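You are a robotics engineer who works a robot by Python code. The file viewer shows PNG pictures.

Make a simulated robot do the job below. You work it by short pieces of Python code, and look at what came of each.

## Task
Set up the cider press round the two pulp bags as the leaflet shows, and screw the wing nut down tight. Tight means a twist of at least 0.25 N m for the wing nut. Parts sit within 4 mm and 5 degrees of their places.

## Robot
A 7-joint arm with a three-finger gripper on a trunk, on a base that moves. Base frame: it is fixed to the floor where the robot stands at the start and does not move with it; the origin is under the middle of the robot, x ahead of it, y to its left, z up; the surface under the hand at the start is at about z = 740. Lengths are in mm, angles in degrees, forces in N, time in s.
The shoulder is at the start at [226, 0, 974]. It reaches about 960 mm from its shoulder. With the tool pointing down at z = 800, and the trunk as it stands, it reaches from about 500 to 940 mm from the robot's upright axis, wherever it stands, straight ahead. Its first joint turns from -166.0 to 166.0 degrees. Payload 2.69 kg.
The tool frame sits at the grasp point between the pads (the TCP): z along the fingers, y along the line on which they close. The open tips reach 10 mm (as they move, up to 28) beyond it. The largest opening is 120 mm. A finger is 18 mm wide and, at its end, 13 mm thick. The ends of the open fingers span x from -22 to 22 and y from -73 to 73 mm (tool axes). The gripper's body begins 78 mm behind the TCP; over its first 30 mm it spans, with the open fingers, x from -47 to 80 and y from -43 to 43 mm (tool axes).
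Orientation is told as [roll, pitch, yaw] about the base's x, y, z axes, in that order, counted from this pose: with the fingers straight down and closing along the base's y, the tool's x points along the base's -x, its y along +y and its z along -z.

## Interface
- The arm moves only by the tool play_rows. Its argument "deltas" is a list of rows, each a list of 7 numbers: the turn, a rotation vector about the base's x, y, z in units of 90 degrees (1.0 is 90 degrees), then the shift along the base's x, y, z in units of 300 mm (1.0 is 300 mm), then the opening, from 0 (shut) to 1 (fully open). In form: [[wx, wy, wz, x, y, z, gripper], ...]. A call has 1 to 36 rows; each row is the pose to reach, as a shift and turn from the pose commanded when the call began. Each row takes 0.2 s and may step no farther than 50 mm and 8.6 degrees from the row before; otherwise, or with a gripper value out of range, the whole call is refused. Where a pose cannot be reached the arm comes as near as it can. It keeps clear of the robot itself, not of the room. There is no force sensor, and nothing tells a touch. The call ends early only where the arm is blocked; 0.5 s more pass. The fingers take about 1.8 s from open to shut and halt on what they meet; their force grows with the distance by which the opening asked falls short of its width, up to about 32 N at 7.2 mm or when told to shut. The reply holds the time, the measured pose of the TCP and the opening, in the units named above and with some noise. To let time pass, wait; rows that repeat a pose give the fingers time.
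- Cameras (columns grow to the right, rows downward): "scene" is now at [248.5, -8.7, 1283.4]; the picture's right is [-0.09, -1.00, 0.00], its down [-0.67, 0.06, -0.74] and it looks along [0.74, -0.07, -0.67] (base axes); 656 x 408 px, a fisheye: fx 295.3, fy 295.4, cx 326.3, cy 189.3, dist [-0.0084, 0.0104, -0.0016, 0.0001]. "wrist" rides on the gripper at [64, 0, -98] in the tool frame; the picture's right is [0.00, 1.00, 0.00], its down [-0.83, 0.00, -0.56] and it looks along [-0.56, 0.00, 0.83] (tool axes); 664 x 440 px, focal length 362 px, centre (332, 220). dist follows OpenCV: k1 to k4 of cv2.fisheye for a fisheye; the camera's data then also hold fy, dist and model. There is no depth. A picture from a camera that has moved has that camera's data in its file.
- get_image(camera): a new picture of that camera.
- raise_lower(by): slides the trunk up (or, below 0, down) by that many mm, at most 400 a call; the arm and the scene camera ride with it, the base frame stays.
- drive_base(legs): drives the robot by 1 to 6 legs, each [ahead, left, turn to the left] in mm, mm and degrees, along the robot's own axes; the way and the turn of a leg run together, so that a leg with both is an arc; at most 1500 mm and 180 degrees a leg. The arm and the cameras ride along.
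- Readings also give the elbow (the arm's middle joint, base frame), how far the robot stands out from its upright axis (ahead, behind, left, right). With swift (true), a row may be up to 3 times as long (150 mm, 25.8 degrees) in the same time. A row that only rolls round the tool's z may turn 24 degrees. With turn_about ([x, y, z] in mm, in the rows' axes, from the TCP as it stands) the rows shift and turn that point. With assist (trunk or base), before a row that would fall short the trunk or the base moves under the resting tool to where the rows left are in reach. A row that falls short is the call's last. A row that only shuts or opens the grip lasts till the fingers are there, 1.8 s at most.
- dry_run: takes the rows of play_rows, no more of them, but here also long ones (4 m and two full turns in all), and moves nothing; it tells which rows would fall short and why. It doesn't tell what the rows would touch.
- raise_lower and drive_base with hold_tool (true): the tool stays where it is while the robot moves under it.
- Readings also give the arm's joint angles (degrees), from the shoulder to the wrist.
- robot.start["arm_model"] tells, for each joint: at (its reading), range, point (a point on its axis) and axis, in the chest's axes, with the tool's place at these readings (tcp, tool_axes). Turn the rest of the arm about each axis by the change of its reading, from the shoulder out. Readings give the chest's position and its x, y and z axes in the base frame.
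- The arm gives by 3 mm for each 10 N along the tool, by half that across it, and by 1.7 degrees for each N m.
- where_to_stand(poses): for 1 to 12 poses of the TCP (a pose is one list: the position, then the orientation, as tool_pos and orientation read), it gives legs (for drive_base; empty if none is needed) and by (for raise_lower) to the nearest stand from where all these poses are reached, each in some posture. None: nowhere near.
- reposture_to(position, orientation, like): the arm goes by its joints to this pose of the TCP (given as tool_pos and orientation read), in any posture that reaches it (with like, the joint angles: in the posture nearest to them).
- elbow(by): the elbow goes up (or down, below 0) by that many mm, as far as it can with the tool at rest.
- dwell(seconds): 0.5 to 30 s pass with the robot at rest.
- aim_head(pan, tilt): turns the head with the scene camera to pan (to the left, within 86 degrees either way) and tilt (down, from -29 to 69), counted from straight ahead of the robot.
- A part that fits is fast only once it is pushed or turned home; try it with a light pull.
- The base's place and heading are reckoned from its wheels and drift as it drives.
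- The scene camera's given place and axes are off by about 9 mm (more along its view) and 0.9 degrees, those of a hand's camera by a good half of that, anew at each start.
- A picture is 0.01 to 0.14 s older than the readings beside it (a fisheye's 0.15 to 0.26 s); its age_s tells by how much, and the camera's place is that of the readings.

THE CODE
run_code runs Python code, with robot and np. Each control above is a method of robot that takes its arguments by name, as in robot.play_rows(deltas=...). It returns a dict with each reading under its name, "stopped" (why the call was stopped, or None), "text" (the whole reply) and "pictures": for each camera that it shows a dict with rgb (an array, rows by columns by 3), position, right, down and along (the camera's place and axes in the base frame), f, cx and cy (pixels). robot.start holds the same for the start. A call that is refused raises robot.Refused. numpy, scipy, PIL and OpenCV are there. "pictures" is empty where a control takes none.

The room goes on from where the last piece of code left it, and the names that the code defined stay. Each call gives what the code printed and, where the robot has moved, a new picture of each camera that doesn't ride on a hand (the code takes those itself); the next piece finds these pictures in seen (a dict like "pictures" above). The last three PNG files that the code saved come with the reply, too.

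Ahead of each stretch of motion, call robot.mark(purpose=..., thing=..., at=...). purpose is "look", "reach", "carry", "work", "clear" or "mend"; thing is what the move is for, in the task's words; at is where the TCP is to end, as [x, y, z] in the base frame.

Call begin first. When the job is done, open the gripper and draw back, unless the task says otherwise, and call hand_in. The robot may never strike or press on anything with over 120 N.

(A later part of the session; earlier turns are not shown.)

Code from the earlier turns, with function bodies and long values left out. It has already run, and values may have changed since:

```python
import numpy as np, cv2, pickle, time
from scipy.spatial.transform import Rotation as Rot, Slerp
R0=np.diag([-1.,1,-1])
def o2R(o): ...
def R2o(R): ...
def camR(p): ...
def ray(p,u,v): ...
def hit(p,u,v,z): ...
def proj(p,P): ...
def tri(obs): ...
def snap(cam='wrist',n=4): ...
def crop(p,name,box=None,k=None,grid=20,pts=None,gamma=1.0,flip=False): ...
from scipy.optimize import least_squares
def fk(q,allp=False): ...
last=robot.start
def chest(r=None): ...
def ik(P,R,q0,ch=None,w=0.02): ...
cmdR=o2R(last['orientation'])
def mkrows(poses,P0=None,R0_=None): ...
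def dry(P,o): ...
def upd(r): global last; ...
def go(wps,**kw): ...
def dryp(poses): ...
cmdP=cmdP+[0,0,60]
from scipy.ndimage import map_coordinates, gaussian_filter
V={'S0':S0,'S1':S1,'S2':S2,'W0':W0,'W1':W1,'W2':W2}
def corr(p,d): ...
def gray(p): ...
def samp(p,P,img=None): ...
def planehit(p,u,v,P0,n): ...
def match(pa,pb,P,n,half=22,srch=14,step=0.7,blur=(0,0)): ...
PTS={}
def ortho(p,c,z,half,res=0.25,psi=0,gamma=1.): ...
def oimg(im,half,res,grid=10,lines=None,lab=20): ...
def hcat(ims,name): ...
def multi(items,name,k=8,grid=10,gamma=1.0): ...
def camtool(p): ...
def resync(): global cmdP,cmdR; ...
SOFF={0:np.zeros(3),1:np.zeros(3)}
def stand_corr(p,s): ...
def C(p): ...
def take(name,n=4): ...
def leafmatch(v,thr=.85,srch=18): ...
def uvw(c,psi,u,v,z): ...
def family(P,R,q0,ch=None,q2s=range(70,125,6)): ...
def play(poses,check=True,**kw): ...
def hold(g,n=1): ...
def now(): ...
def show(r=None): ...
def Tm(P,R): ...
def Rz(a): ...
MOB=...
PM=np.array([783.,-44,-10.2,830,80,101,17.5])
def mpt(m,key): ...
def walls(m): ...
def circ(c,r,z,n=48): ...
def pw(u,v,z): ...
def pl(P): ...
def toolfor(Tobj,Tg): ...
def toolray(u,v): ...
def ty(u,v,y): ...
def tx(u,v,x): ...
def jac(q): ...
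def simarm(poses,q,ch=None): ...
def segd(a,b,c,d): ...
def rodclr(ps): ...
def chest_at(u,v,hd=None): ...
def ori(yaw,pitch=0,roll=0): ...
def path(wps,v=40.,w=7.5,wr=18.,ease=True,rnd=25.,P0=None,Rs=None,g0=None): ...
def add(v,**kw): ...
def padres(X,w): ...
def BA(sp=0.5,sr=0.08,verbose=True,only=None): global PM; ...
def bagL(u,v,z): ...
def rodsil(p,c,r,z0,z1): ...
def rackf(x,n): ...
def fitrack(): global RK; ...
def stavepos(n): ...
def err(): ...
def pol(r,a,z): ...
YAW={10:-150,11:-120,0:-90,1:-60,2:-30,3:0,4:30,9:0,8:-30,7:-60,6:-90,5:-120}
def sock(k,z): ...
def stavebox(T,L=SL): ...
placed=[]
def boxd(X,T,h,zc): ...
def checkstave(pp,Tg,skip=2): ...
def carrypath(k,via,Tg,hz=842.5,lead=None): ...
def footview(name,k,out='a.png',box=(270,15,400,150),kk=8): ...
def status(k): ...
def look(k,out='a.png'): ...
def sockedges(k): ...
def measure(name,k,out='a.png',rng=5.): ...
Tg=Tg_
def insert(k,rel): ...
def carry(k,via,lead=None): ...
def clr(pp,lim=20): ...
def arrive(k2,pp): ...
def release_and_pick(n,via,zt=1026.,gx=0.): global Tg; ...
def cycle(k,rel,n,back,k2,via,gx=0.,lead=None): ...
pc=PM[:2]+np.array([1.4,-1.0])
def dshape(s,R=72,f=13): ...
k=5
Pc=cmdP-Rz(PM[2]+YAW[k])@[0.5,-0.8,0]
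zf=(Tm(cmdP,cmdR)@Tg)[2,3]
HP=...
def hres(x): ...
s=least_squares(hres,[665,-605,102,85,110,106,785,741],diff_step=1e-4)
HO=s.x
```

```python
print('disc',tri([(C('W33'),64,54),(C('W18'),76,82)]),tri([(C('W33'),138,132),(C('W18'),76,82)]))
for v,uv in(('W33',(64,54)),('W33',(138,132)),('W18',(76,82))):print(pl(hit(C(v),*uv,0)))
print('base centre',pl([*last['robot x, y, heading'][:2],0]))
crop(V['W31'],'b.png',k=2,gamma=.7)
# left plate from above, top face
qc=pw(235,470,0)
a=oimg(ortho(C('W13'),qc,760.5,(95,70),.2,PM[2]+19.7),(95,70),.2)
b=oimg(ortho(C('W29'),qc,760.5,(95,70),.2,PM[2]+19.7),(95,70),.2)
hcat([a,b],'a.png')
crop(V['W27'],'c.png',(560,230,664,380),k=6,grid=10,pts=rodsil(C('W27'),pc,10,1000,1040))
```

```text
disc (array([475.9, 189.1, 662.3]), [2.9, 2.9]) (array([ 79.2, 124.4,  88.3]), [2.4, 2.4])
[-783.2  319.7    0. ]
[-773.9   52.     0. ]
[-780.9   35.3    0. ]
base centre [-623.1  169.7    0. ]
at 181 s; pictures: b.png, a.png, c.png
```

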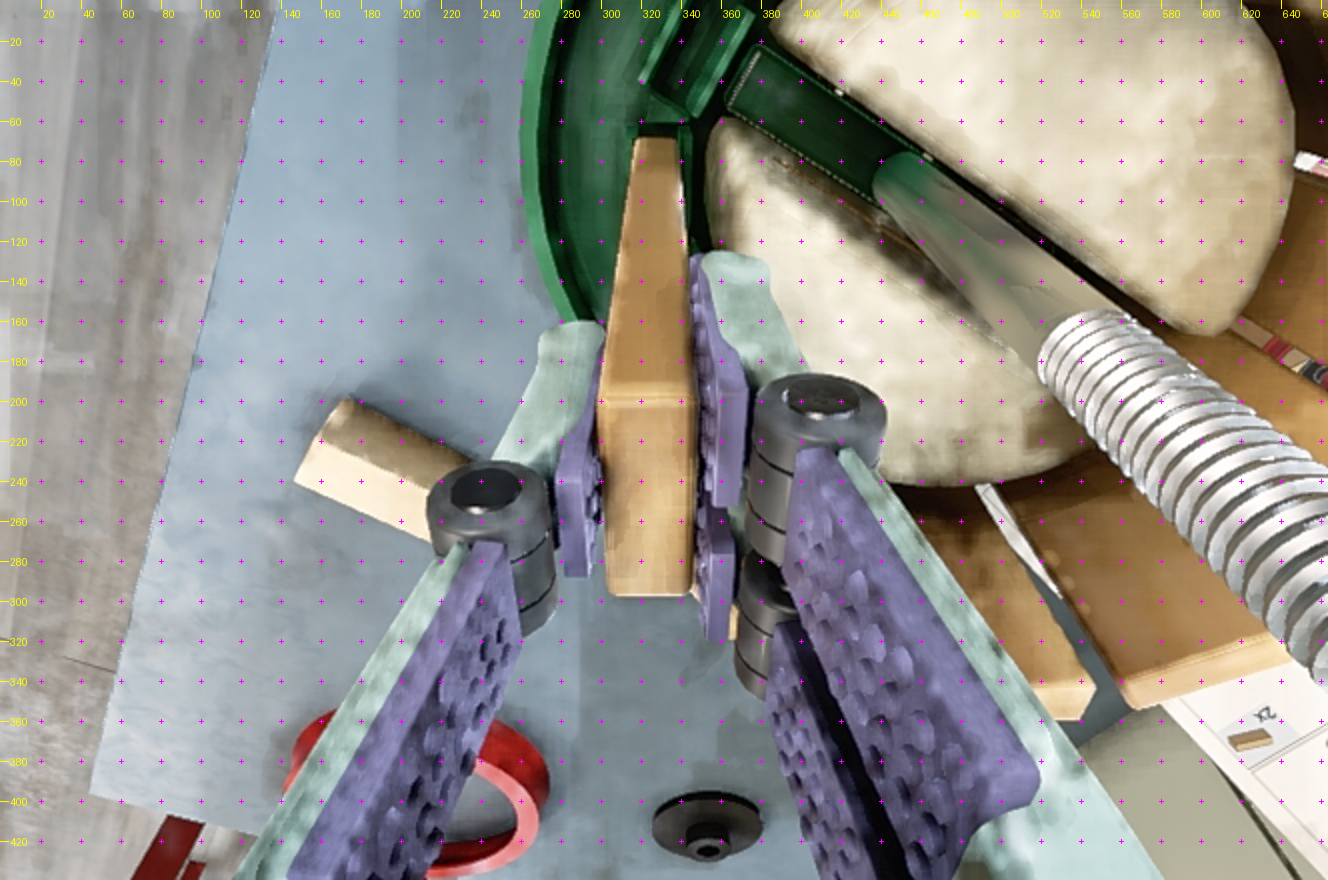

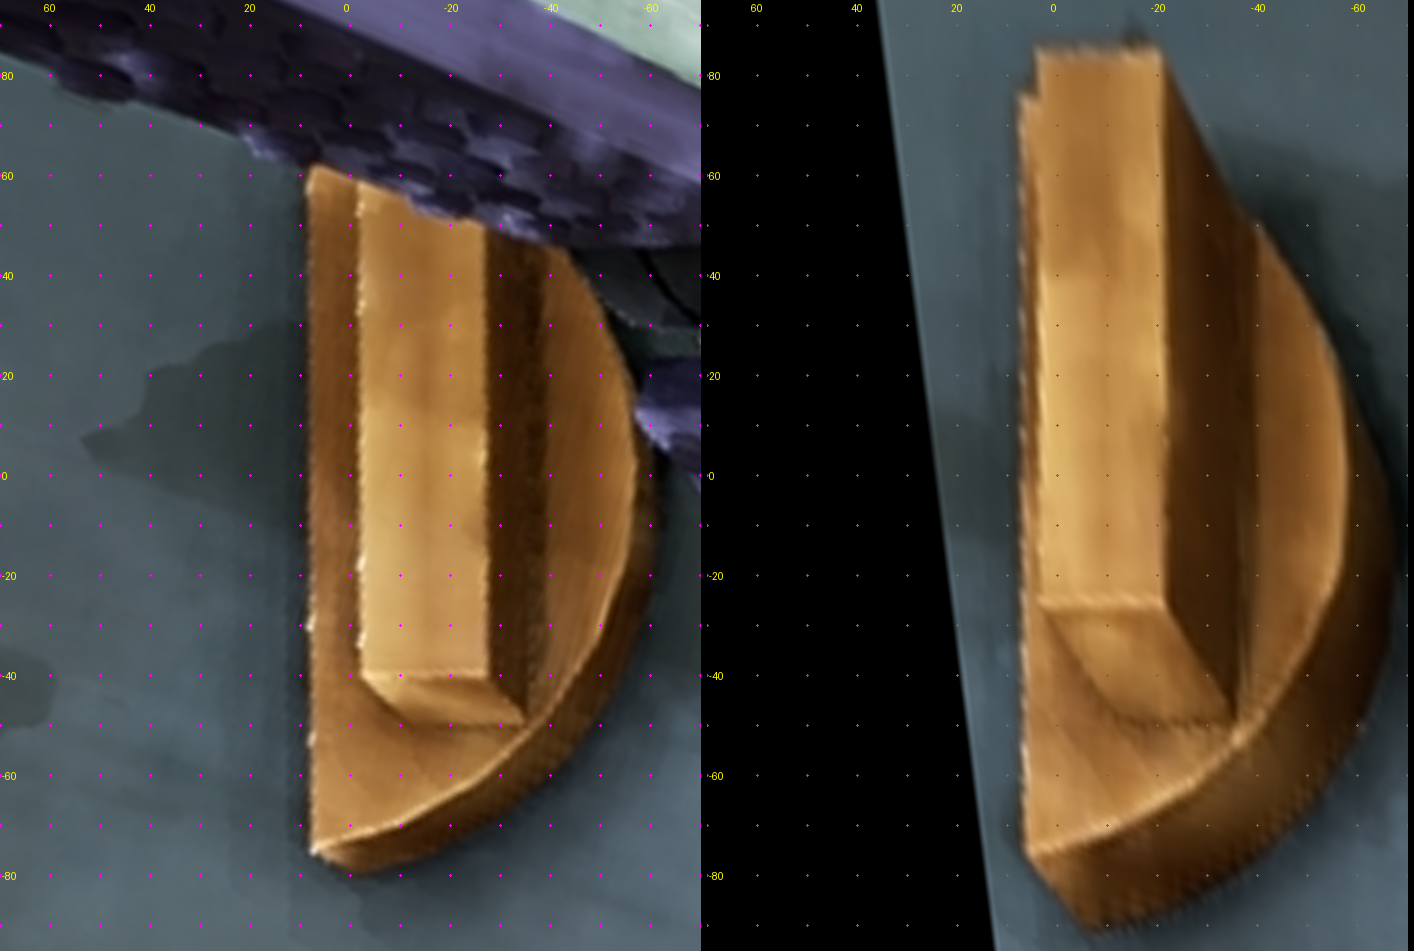

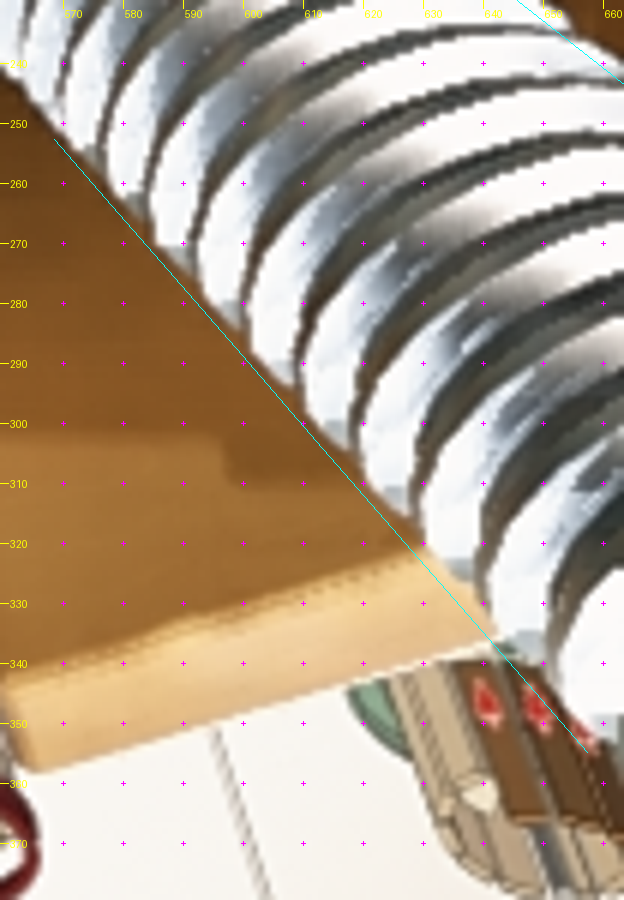

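```python
def hooptool(Th,az,depth=10.):
    """tool pose for a rim grip at azimuth az of the hoop frame (origin: top centre), two fingers inside"""
    R=Rz(az+90)@R0;return Th@Tm(Rz(az)@[92,0,0]+[0,0,28-depth],R)
def hoopT(k,dz,tilt,dr=0.):
    az=PM[2]+30*k;er=Rz(az)@[1,0,0];et=Rz(az)@[0,1,0];Rt=Rot.from_rotvec(np.radians(tilt)*et).as_matrix()
    g=pw(0,0,986+dz)+er*(92+dr);return Tm(g-Rt@er*92,Rt)
for su,sv in((-345,-200),(-345,-150)):
  for k in(7,8,9):
    ch=chest_at(su,sv,-11);q=np.array(last['joint angles']);P=pl(cmdP)+[su+398,sv-165,60];P=pw(*P);R=cmdR;az=PM[2]+30*k
    T0=hooptool(Tm([*HO[:2],775],np.eye(3)),PM[2]+180);print(su,sv,k)
    for Ts in ([T0],[hooptool(hoopT(k,90,20,190),az)],[hooptool(hoopT(k,90,20),az)],[hooptool(hoopT(k,45,0),az),hooptool(hoopT(k,0,0),az)]):
        pp=path([(T[:3,3],T[:3,:3],0) for T in Ts],P0=P,Rs=R);o=simarm(pp,q,ch);q=o[-1][0];P,R=pp[-1][:2]
        print('  ',pl(P),q,'err %.1f'%max(x[1] for x in o))
print(hoopT(8,90,20)@np.r_[Rz(PM[2]+60)@[108,0,-34],1])
```

```text
-345 -200 7
   [ -86.  -585.9  793. ] [110.3  83.4 -86.2 111.2 -94.8  95.9 -90.8] err 0.0
   [-249.6 -144.1 1092.9] [141.5 113.5  -0.7 145.2  -3.   81.5 -83.1] err 37.4
   [ -85.   -49.1 1092.9] [ 53.6 117.2 -42.2 132.  -55.5  91.6 -27.3] err 0.0
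   [ -79.7  -46.  1004. ] [ 45.5 117.5 -63.2 129.7 -52.4  90.8 -30.1] err 0.0
-345 -200 8
   [ -86.  -585.9  793. ] [110.3  83.4 -86.2 111.2 -94.8  95.9 -90.8] err 0.0
   [-144.1 -249.6 1092.9] [ 99.1  99.6 -34.4 134.2 -36.4  98.  -96.7] err 0.0
   [ -49.1  -85.  1092.9] [ 74.3 122.9 -49.  127.3 -42.2  76.4 -82.5] err 0.0
   [ -46.   -79.7 1004. ] [ 53.3 120.6 -66.  127.3 -51.9  88.3 -71.2] err 0.0
-345 -200 9
   [ -86.  -585.9  793. ] [110.3  83.4 -86.2 111.2 -94.8  95.9 -90.8] err 0.0
   [   0.  -288.2 1092.9] [  76.3   98.2  -50.9  108.9  -50.6  108.8 -131.6] err 0.0
   [  -0.   -98.2 1092.9] [  58.6  109.3  -55.3  115.2  -48.3   91.7 -110.9] err 0.0
   [   0.  -92. 1004.] [  51.1  117.   -69.5  120.9  -56.6   92.  -105.9] err 0.0
-345 -150 7
   [ -86.  -585.9  793. ] [108.9  83.6 -85.4 102.2 -95.4  95.8 -98.5] err 0.0
   [-249.6 -144.1 1092.9] [136.3 106.9  -9.1 144.9 -11.5  87.9 -83.3] err 20.0
   [ -85.   -49.1 1092.9] [ 76.8 122.5 -38.7 134.2 -46.2  81.4 -44.4] err 0.1
   [ -79.7  -46.  1004. ] [ 60.5 122.8 -61.3 133.  -47.6  85.7 -41.8] err 0.0
-345 -150 8
   [ -86.  -585.9  793. ] [108.9  83.6 -85.4 102.2 -95.4  95.8 -98.5] err 0.0
   [-144.1 -249.6 1092.9] [ 104.9   97.4  -37.4  130.5  -38.2  102.  -106.3] err 0.0
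   [ -49.1  -85.  1092.9] [ 82.7 119.8 -48.  127.8 -40.6  78.9 -90.4] err 0.0
   [ -46.   -79.7 1004. ] [ 64.  120.4 -64.  129.7 -50.9  88.2 -79. ] err 0.0
-345 -150 9
   [ -86.  -585.9  793. ] [108.9  83.6 -85.4 102.2 -95.4  95.8 -98.5] err 0.0
   [   0.  -288.2 1092.9] [  80.4   98.   -52.1  104.7  -51.5  111.6 -139.5] err 0.0
   [  -0.   -98.2 1092.9] [  65.7  107.6  -54.4  115.1  -47.    94.3 -117.2] err 0.0
   [   0.  -92. 1004.] [  59.6  115.3  -67.5  122.9  -56.8   93.4 -111.8] err 0.0
[ 846.7   30.2 1112.5    1. ]
at 181 s; pictures: none, as the robot has not moved
```

```python
robot.mark(purpose='clear',thing='stave',at=[*cmdP[:2].tolist(),1045.])
P0=cmdP+[0,0,3.]
play([(P0,cmdR,.3)]*3+path([(np.r_[cmdP[:2],1025],None,.3,30),(pw(-110,35,1050),ori(-105),.36)],P0=P0,g0=.3,rnd=10));show()
take('W40',6);take('S41',6)
robot.mark(purpose='reach',thing='hoop',at=pw(-50,-660,793).tolist())
r=upd(robot.drive_base(legs=[[61,-364,0]]));print(r['text'])
CUR=3;SOFF[3]=np.zeros(3);resync()
take('W41',6);take('S42',6)
crop(V['W40'],'a.png',k=2,gamma=.8);crop(V['W41'],'b.png',k=2,gamma=.8)
```

```text
t 183.3 w 45.6 q [90.8, 108.2, -55.4, 123.5, -54.4, 106.2, -32.5] chest z 1033.2 stop None
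   cmd [ 675.4    0.7 1050. ] [   0.     0.  -114.8] | cam-cmd [-1.2 -0.5  0. ] [0.03, 0.09, -0.04] | read-cmd [-1.3 -0.4 -0.7]
clock: 186.9
tool_pos: [661.3, -372.0, 1049.6]
orientation: [-0.1, -0.2, -115.2]
width: 43.6
joint angles: [90.8, 108.2, -55.4, 123.5, -54.5, 106.2, -32.5]
elbow: [356.0, -526.6, 1166.2]
trunk travel left (down, up): [-610.0, 3.0]
robot x, y, heading: [180.9, -148.0, -11.5]
stands out: [568.0, 306.0, 306.0, 412.0]
chest position: [303.0, -174.4, 1032.6]
chest axes: [[0.9804, -0.197, 0.0001], [0.197, 0.9804, -0.0002], [0.0, 0.0003, 1.0]]
head pan, tilt: [-5.4, 42.2]
at 187 s; pictures: scene, a.png, b.png
```

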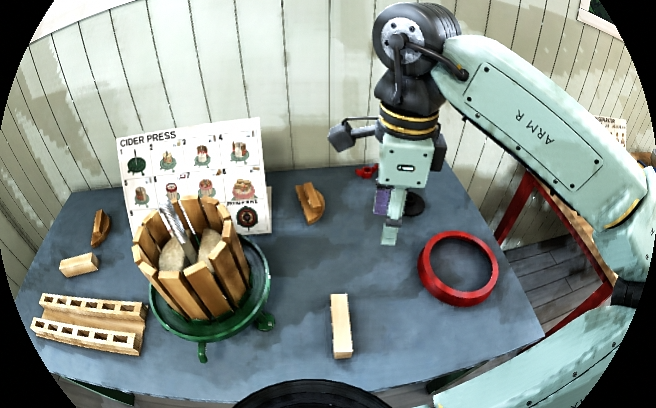

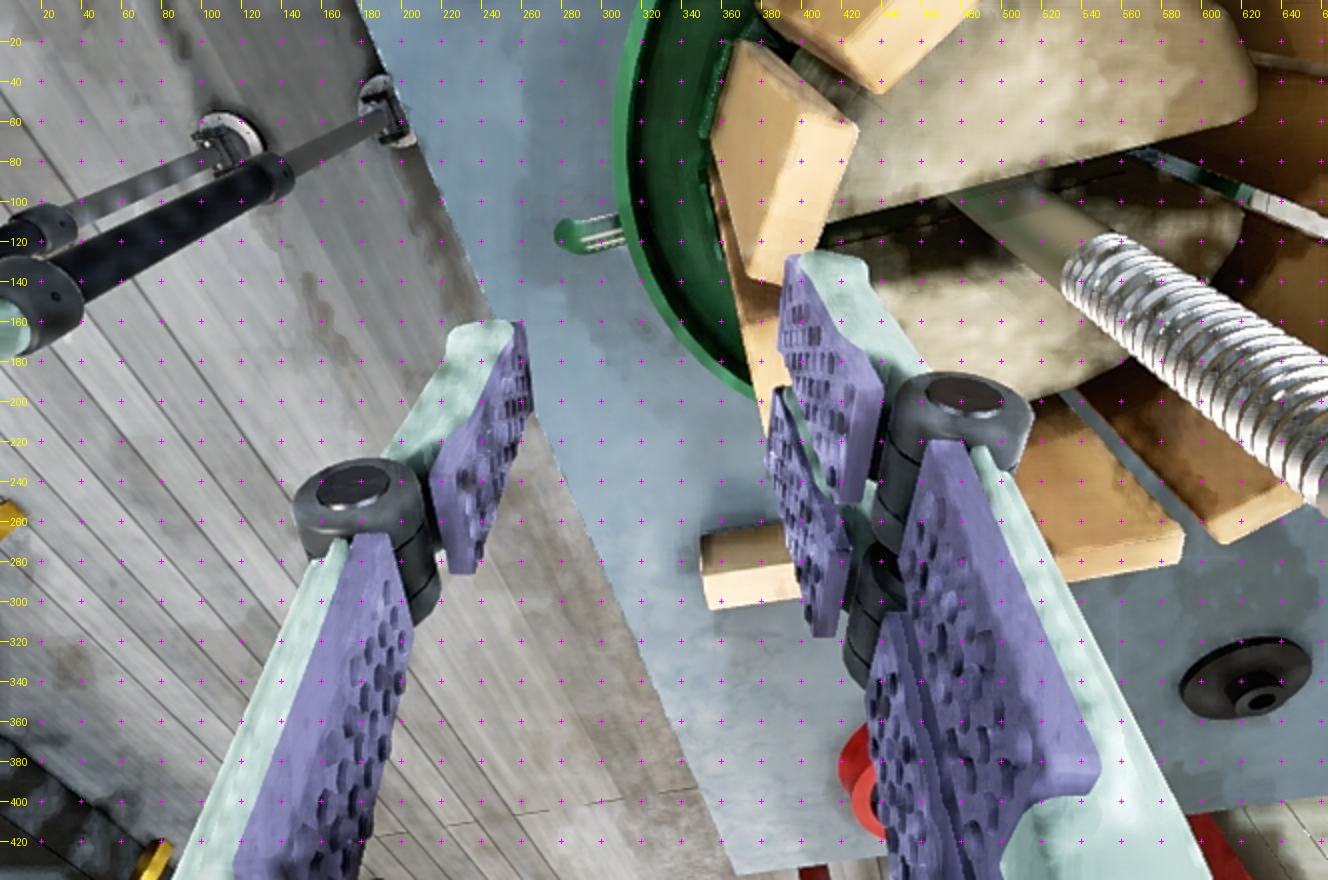

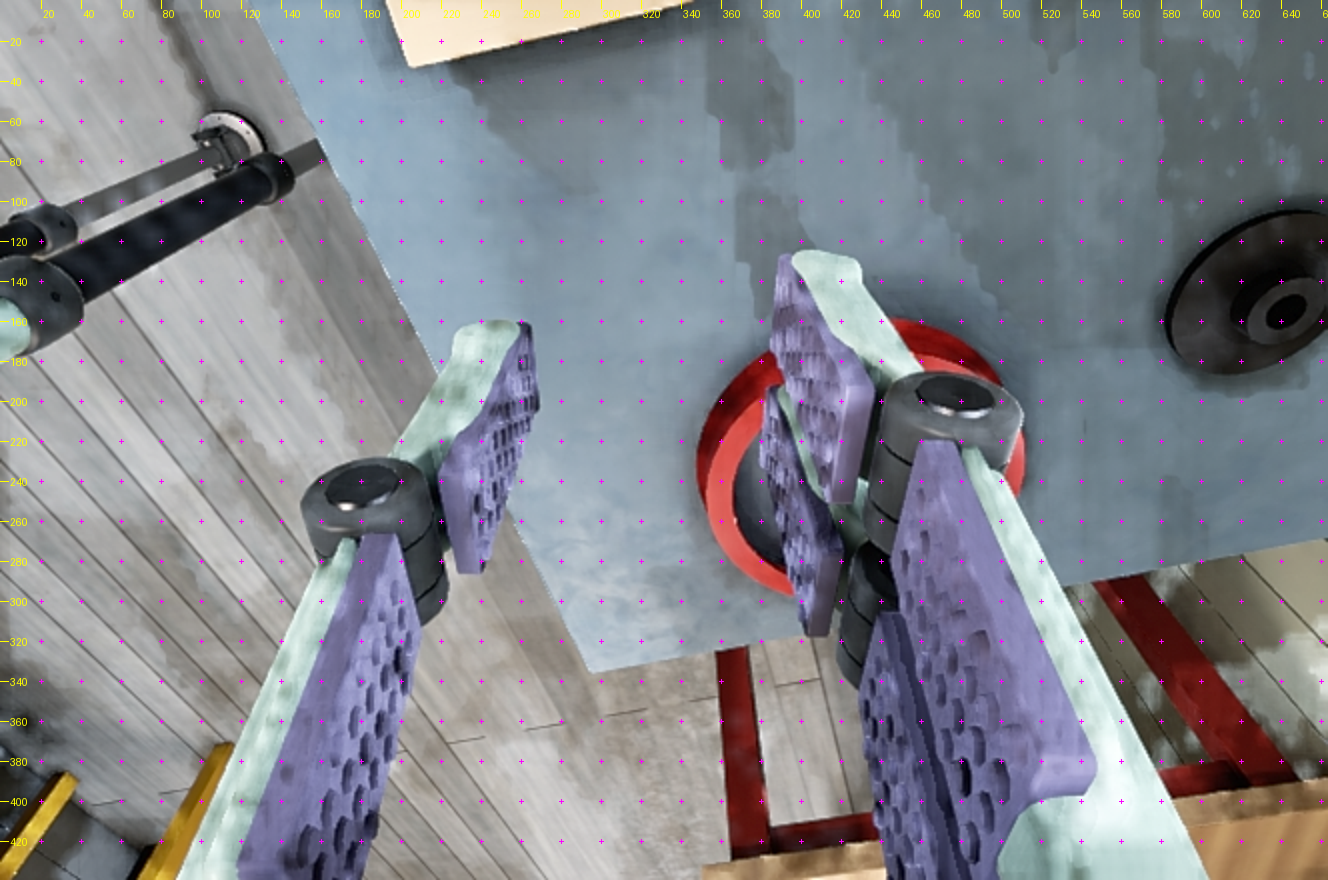

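```python
import io,contextlib
HV={'W20':10,'W23':11,'W24':0,'W25':1,'W26':2,'W27':9,'W28':8,'W29':3,'W30':4,'W31':7,'W32':6}
for v,k in HV.items():
    with contextlib.redirect_stdout(io.StringIO()): _,sb=measure(v,k,'/tmp/_m.bmp')
    side=1 if (YAW[k]-30*k+90)%360==0 else -1;e1,e2=('b','a') if side>0 else('a','b');k2=(k+side)%12
    MOB[v]={key:tuple(proj(C(v),mpt(PM,key)+sb)[0]) for key in('i%d%s'%(k,e1),'o%d%s'%(k,e1),'i%d%s'%(k2,e2),'o%d%s'%(k2,e2))}
multi([(V['S42'],(322,285,362,365),None,10),(V['S42'],(288,175,332,230),None,11),(V['S42'],(85,203,117,252),None,11)],'a.png')
multi([(V['W41'],(180,0,240,45),None,8),(V['W41'],(615,125,664,185),None,8),(V['W40'],(610,335,650,365),None,10)],'b.png',gamma=.5)
leafmatch('S42',thr=.88,srch=25)
```

```text
S42 16 leaflet matches
at 187 s; pictures: a.png, b.png
```

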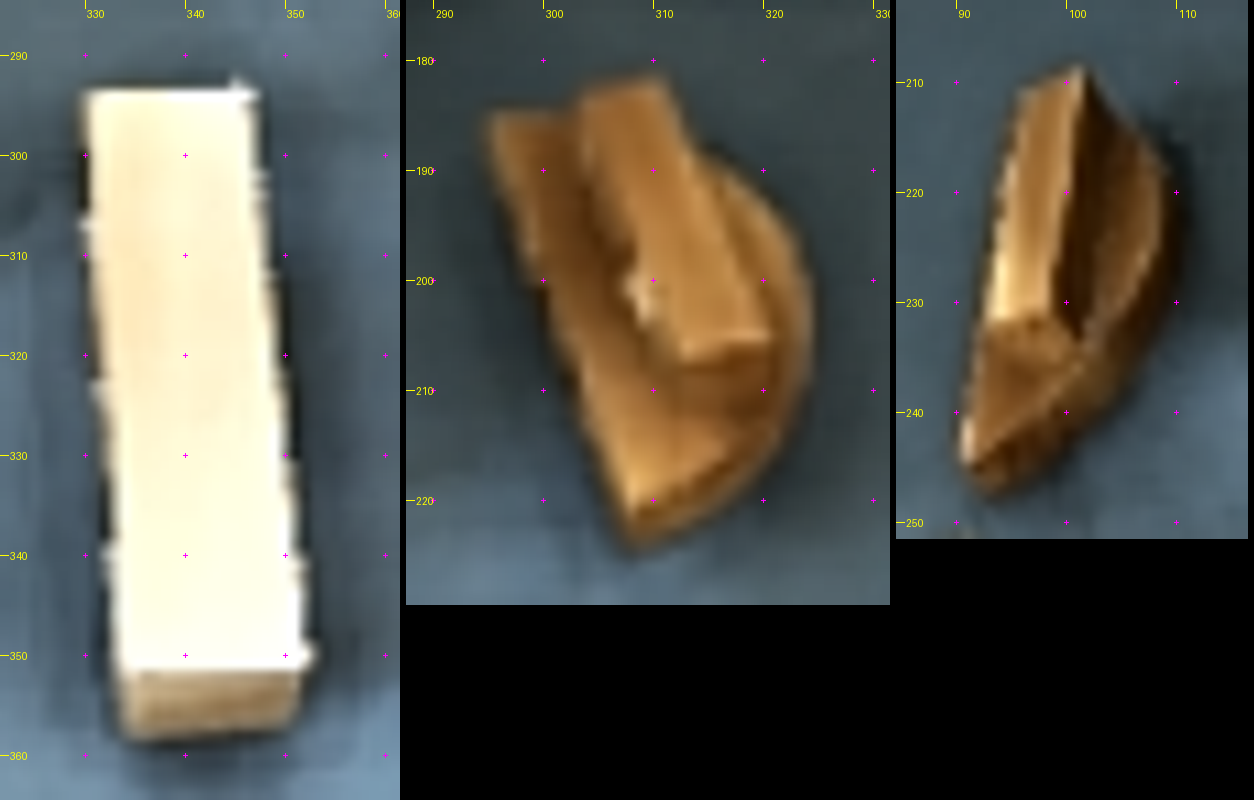

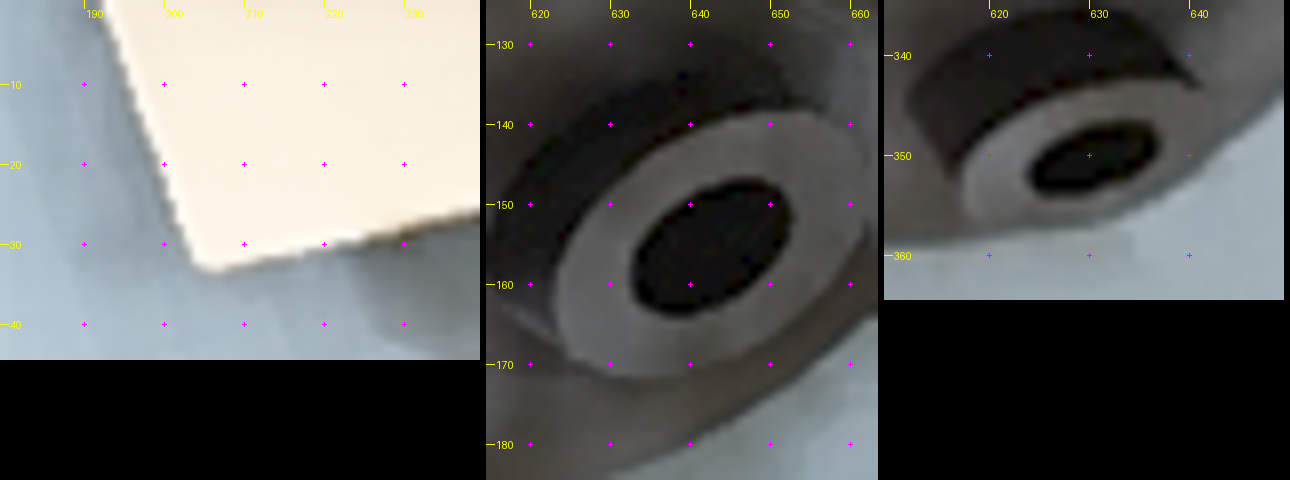

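```python
add('S42',bFL=(329.9,293.4),bFR=(346.7,293.4),bNL=(333.2,351.6),bNR=(352.3,351.4),bBL=(334,358.6),bBR=(350.6,357),pFL=(303,183),pFR=(311,181.3),pNL=(312.6,207.3),pNR=(321,205.5),pFT=(295,184.8),pNT=(307.7,221.5),qNT=(90.4,245),qNL=(92.8,232),qNR=(98.6,231))
add('W41',bNR=(204.2,34),wash=(642.7,155.5));add('W40',wash=(630.5,350.4))
BA(sp=.6,sr=.09,only=['S42','W41','W40','W24','W27','W29','W31'])
HP['to'].append(('W41',[(352.3,243),(360,222),(360,268),(372,284),(390,295.4)]))
HP['to']=HP['to'][:3]
s=least_squares(hres,HO,diff_step=1e-4);HO=s.x;print(HO,np.sqrt((s.fun**2).mean()),pl([*HO[:2],0]))
multi([(V['S42'],(410,222,510,315),[proj(C('S42'),circ(HO[:2],r,z,100)) for r,z in((HO[2],HO[6]),(HO[3],HO[6]),(HO[4],HO[7]))],8),(V['W41'],(335,150,520,310),[proj(C('W41'),circ(HO[:2],r,z,100)) for r,z in((HO[2],HO[6]),(HO[3],HO[6]),(HO[4],HO[7]))],4)],'a.png')
c=C('S42');crop(V['S42'],'b.png',(120,180,290,340),k=6,grid=0,pts=[proj(c,[(sock(k,0)@[x,y,982,1])[:3] for x,y in[(-19,-7),(19,-7),(19,7),(-19,7),(-19,-7)]]) for k in range(12)]+[proj(c,circ(PM[:2],10,z)) for z in(1040,1060)])
```

```text
W [2.01, -1.47, 1.51, 0.12, 0.18, 0.1] [0.25, 0.65, 0.91, 0.06, 0.06, 0.05]
S [5.85, 2.15, 3.62, 0.66, -0.39, 0.09] [1.01, 1.57, 1.01, 0.11, 0.08, 0.06]
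{0: [1.93, -1.71, 0.0], 1: [3.01, -6.3, -0.17], 2: [-0.57, 1.24, -0.05], 3: [0.0, 0.0, 0.0]} [0.94, 0.95, 0.09, 0.95, 0.9, 0.09, 0.97, 0.89, 0.1]
PM [778.38, -52.4, -9.66, 835.73, 77.95, 98.23, 17.27] [0.96, 0.86, 0.11, 1.13, 0.12, 0.15, 0.04]
S42  n31 rms 0.26 max 1.12 bNL [0.33, -0.03, 0.17, -0.01, 0.0, -0.03]
W24  | model rms 0.05 max 0.08 o1a [-0.39, -0.35, -0.17, 0.04, -0.03, -0.02]
W27  | model rms 0.05 max 0.08 o8b [0.33, 0.47, 0.19, -0.05, 0.03, 0.01]
W29  | model rms 0.05 max 0.07 i4a [0.47, 0.41, 0.18, -0.04, 0.04, 0.02]
W31  | model rms 0.04 max 0.06 i7a [0.34, -0.23, -0.1, 0.03, 0.03, 0.01]
W40  n1 rms 0.01 max 0.01 wash [-0.0, 0.02, -0.01, -0.01, 0.0, 0.0]
W41  n2 rms 0.09 max 0.12 bNR [-0.21, -0.13, -0.36, 0.03, -0.03, 0.04]
[ 684.3 -631.1  102.1   84.2  107.6  108.1  774.4  741.1] 0.47239957575754565 [   4.3 -586.3    0. ]
at 187 s; pictures: a.png, b.png
```

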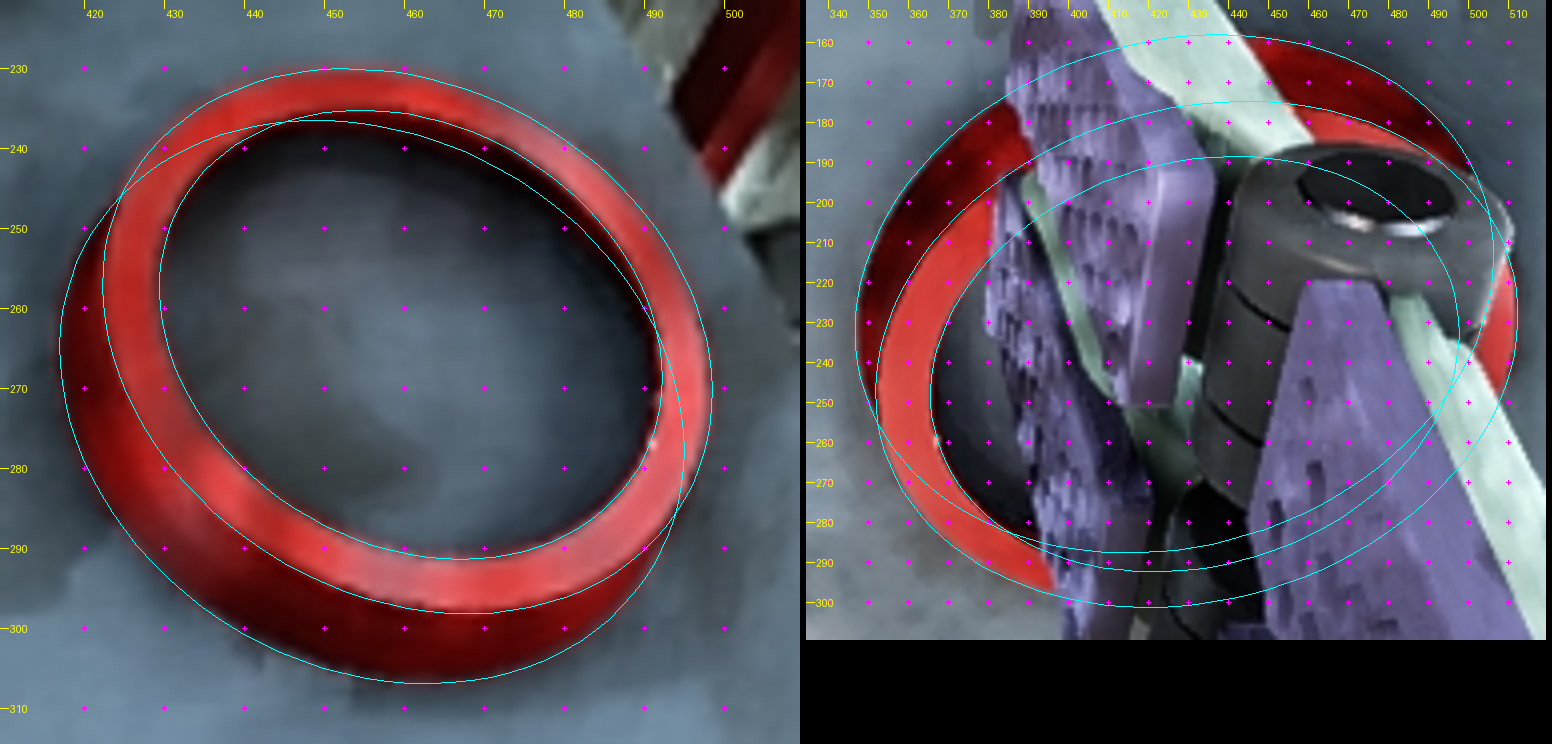

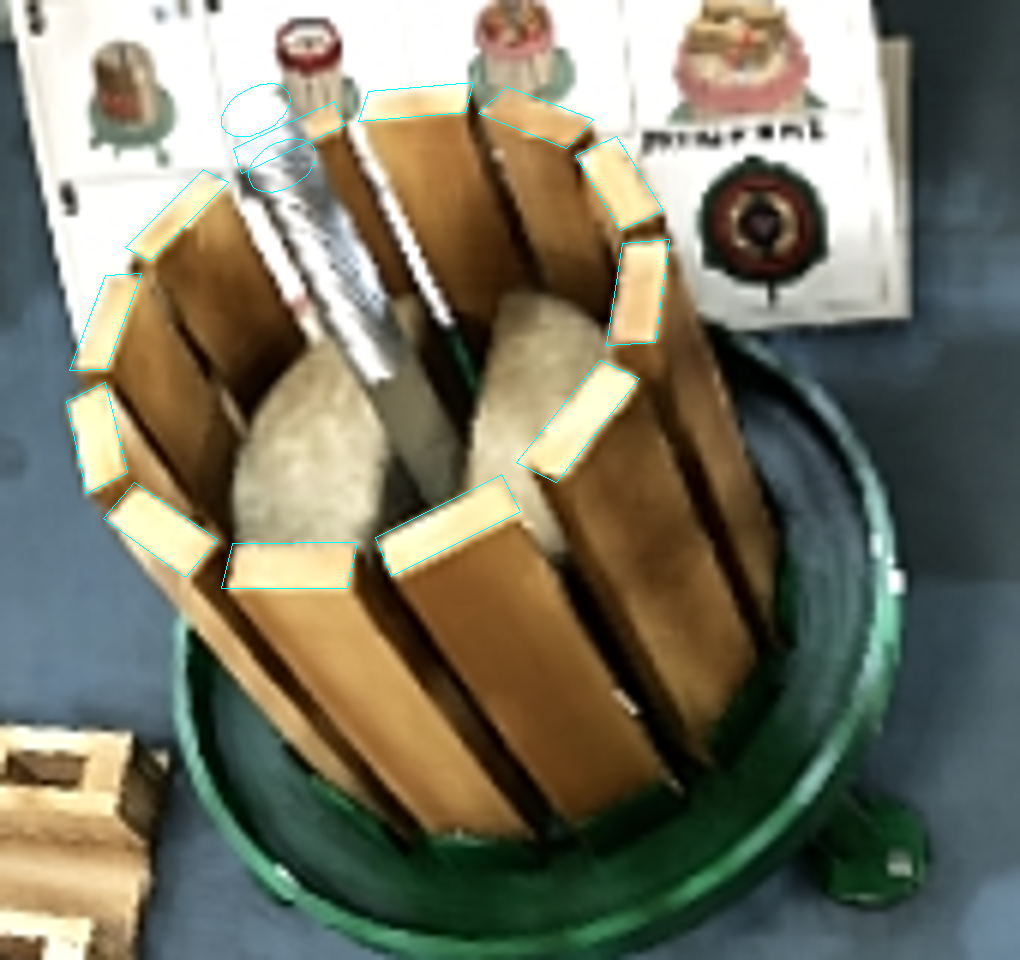

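```python
haz=PM[2]+225
Th=Tm([*HO[:2],HO[6]],np.eye(3));T0=hooptool(Th,haz,11.)
pp=path([(T0[:3,3]+[-5,40,130],ori(-52),.38),(T0[:3,3]+[0,0,40],T0[:3,:3],.38)],v=44,rnd=30)
clr(pp);play(pp);show();take('W42',6)
hl=lambda c,HO:[proj(c,circ(HO[:2],r,z,200)) for r,z in((HO[2],HO[6]),(HO[3],HO[6]),(HO[4],HO[7]))]
crop(V['W42'],'a.png',k=2,pts=hl(C('W42'),HO),gamma=.7)
```

```text
rows 11 end q [ 101.8   79.7  -75.5   96.1  -99.   105.3 -144.9] err 0.0 rod clr 319 elbow [-340.1 -545.8 1148. ]
t 189.4 w 44.9 q [103.7, 91.5, -86.5, 96.5, -88.1, 93.6, -143.7] chest z 1031.5 stop None
   cmd [ 609.2 -684.3  831.4] [  0.    0.  -54.7] | cam-cmd [-1.1  1.4  1. ] [0.21, 0.36, 0.08] | read-cmd [ 0.4  2.2 -0.6]
at 189 s; pictures: scene, a.png
```

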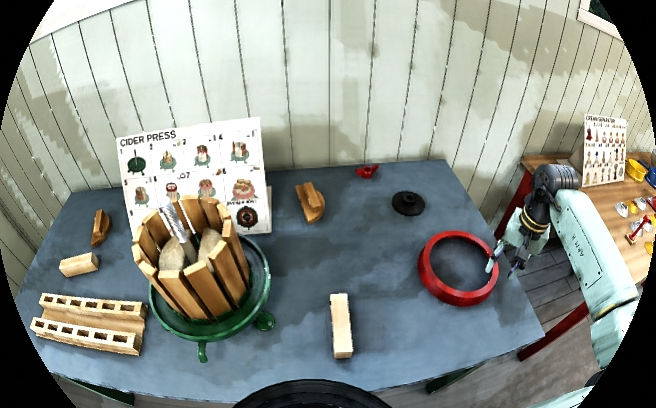

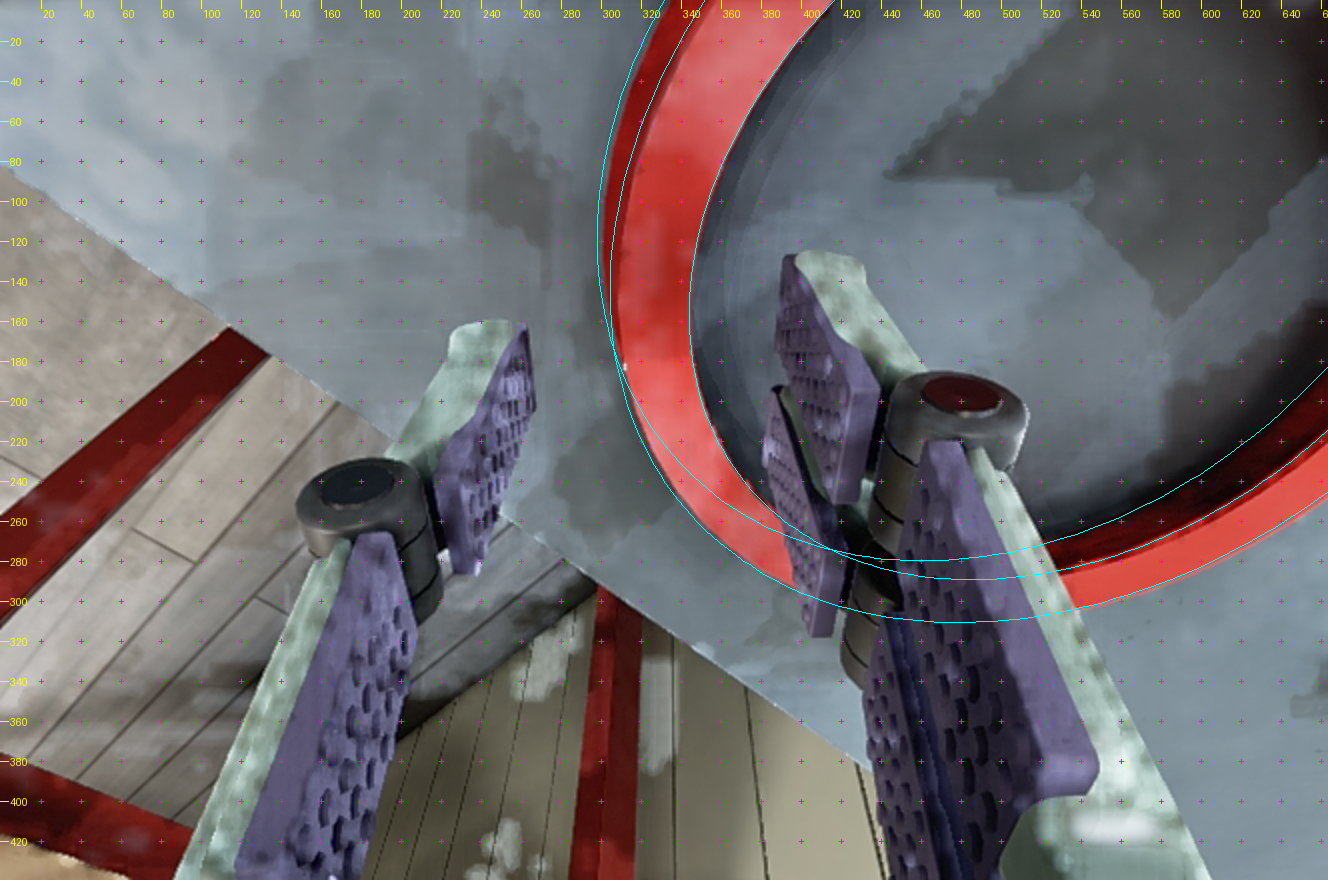

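```python
def edgefit(v,c,r,z,sign,w=3.5,n=240,ch=None):
    """image points on the strongest edge near the circle; sign +1: redder inside"""
    cc=C(v);im=cc['rgb'].astype(np.float32);f=gaussian_filter(im[...,0]-(0 if ch=='r' else .5*(im[...,1]+im[...,2])),.7);out=[]
    for a in np.linspace(0,2*np.pi,n,endpoint=False):
        rr=np.arange(r-w,r+w,.1);uv=proj(cc,np.c_[c[0]+rr*np.cos(a),c[1]+rr*np.sin(a),np.full(len(rr),z)])
        if uv.min()<2 or uv[:,0].max()>im.shape[1]-3 or uv[:,1].max()>im.shape[0]-3: continue
        p=map_coordinates(f,[uv[:,1],uv[:,0]],order=1);g=-sign*np.gradient(p);i=g.argmax()
        if 3<i<len(rr)-4 and sign*(p[:i].max() -p[i:].min() if sign>0 else p[:i].min()-p[i:].max())>45: out.append((tuple(uv[i]),a))
    return out
to=[p for p,a in edgefit('W42',HO[:2],101.3,HO[6],1,w=2.5,ch='r') if p[1]<150 and p[0]<345]+[p for p,a in edgefit('W42',HO[:2],101.3,HO[6],1,w=2.5) if p[1]>215 and (p[0]<385 or p[0]>550)]
ti=[p for p,a in edgefit('W42',HO[:2],84.2,HO[6],-1,w=2.5) if (p[0]<375 or p[1]<100)]+[p for p,a in edgefit('W42',HO[:2],84.2,HO[6],-1,w=2.,ch='r') if p[0]>545]
bo=[p for p,a in edgefit('W42',HO[:2],107,HO[7],1,w=3) if p[1]<140 and p[0]<345]
print(len(to),len(ti),len(bo))
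HP['to'].append(('W42',to[::2]));HP['ti'].append(('W42',ti[::2]));HP['bo'].append(('W42',bo[::2]))
s=least_squares(hres,HO,diff_step=1e-4,loss='soft_l1');HO=s.x;print(HO,np.sqrt((s.fun**2).mean()))
Th=Tm([*HO[:2],HO[6]],np.eye(3));T0=hooptool(Th,haz,11.);G=T0[:3,3]+Rz(haz)@[-.8,0,0]-[-.5,.7,.5]
play(path([(G,None,.38)],v=20)+[(G,cmdR,0.)]);show();take('W43',4)
Tg=np.linalg.inv(Tm(*now()))@Th;print(Tg[:3,3])
crop(V['W43'],'a.png',k=2,pts=hl(C('W43'),HO),gamma=.7)
```

```text
49 81 23
[ 684.6 -631.3  100.8   84.1  106.5  110.1  773.9  740. ] 0.6775757405141549
t 191.4 w 19.6 q [103.8, 88.7, -89.9, 96.7, -91.4, 90.2, -143.7] chest z 1031.5 stop None
   cmd [ 610.7 -684.7  790.4] [  0.    0.  -54.7] | cam-cmd [-0.   0.4  0.4] [-0.01, -0.07, 0.25] | read-cmd [ 0.7  2.8 -1.6]
[ 0.2 91.  16.9]
at 191 s; pictures: scene, a.png
```

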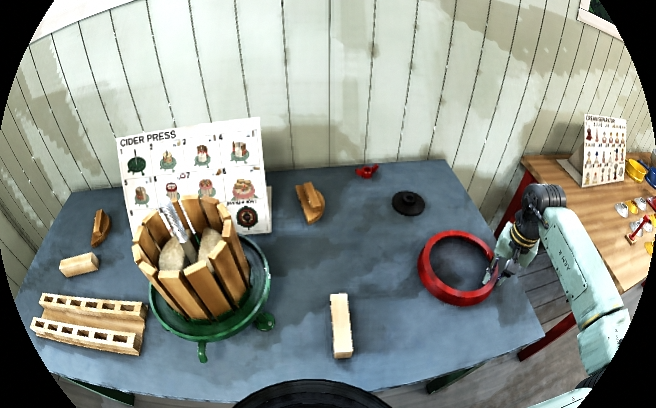

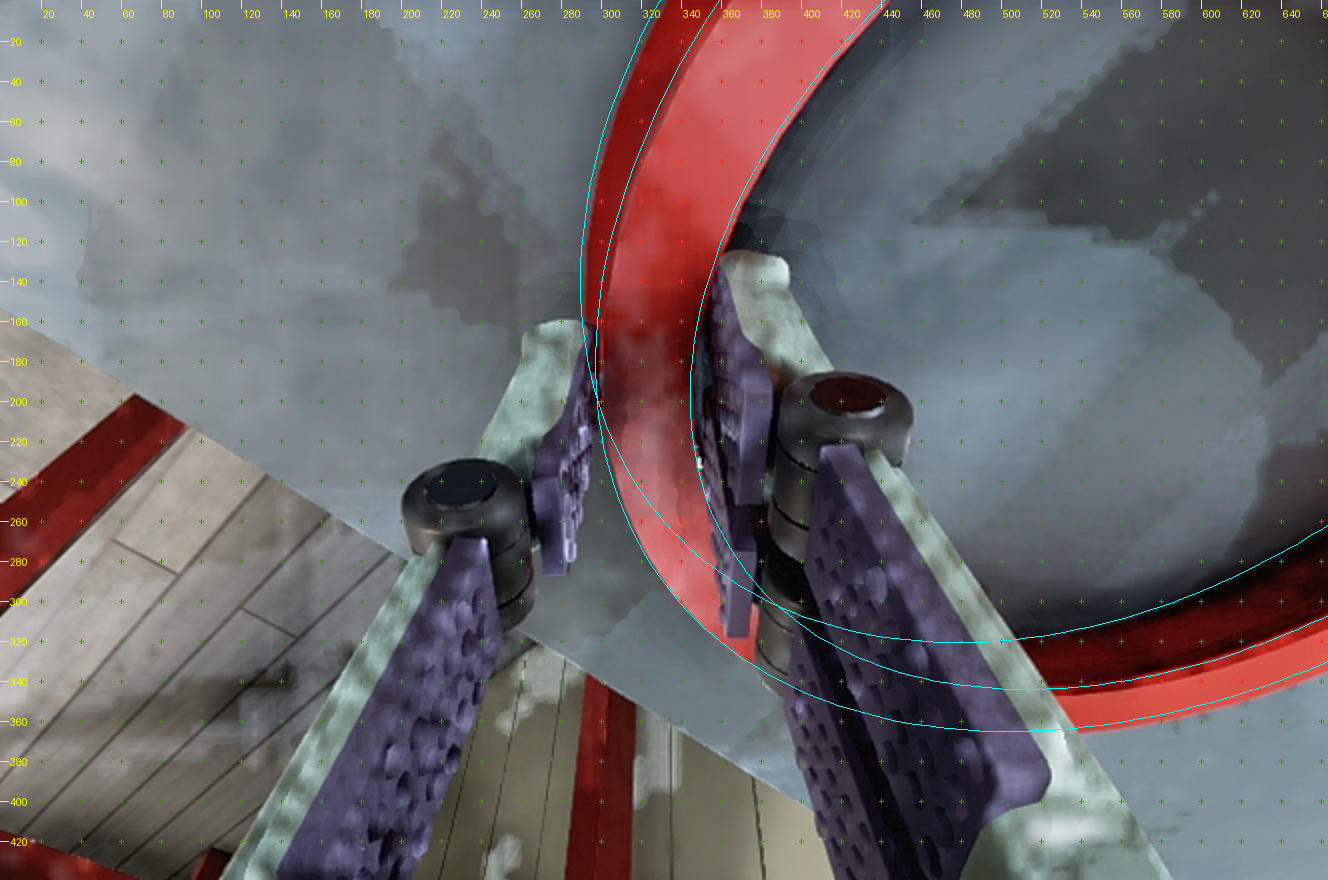

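```python
def hooptool(Th,az,r=91.,h=16.9): return Th@Tm(Rz(az)@[r,0,0]+[0,0,h],Rz(az+90)@R0)
az=PM[2]+270
robot.mark(purpose='carry',thing='hoop',at=pw(0,-91,1003).tolist())
T1=hooptool(hoopT(9,70,20,215),az)
pp=path([(cmdP+[0,0,50],None,0,28),(pw(-40,-520,960),o2R([8,-3,PM[2]-28]),0),(T1[:3,3],T1[:3,:3],0)],v=38,w=6,wr=6,rnd=30)
print(R2o(T1[:3,:3]));clr(pp);play(pp);show();take('W44',6);take('S44',6)
def hoopl(c,T): return [proj(c,(T@np.c_[circ([0,0],r,z,200),np.ones(200)].T).T[:,:3]) for r,z in((HO[2],0),(HO[3],0),(HO[4],-34))]
T=Tm(*now())@Tg
crop(V['W44'],'a.png',k=2,pts=hoopl(C('W44'),T),gamma=.7)
crop(V['S44'],'b.png',(120,60,420,340),k=4,grid=0,pts=hoopl(C('S44'),T))
```

```text
[20.   0.  -9.7]
rows 15 end q [  83.5  104.   -58.6  109.2  -47.6  101.6 -141.5] err 0.0 rod clr 318 elbow [-408.9 -559.2 1030.8]
t 194.9 w 20.2 q [83.2, 103.9, -58.9, 109.6, -48.3, 101.4, -141.1] chest z 1033.0 stop None
   cmd [ 726.1 -359.8 1072.2] [20.   0.  -9.7] | cam-cmd [2.5 0.9 0. ] [-0.41, 0.02, 0.04] | read-cmd [ 1.1 -0.3 -1. ]
at 195 s; pictures: scene, a.png, b.png
```

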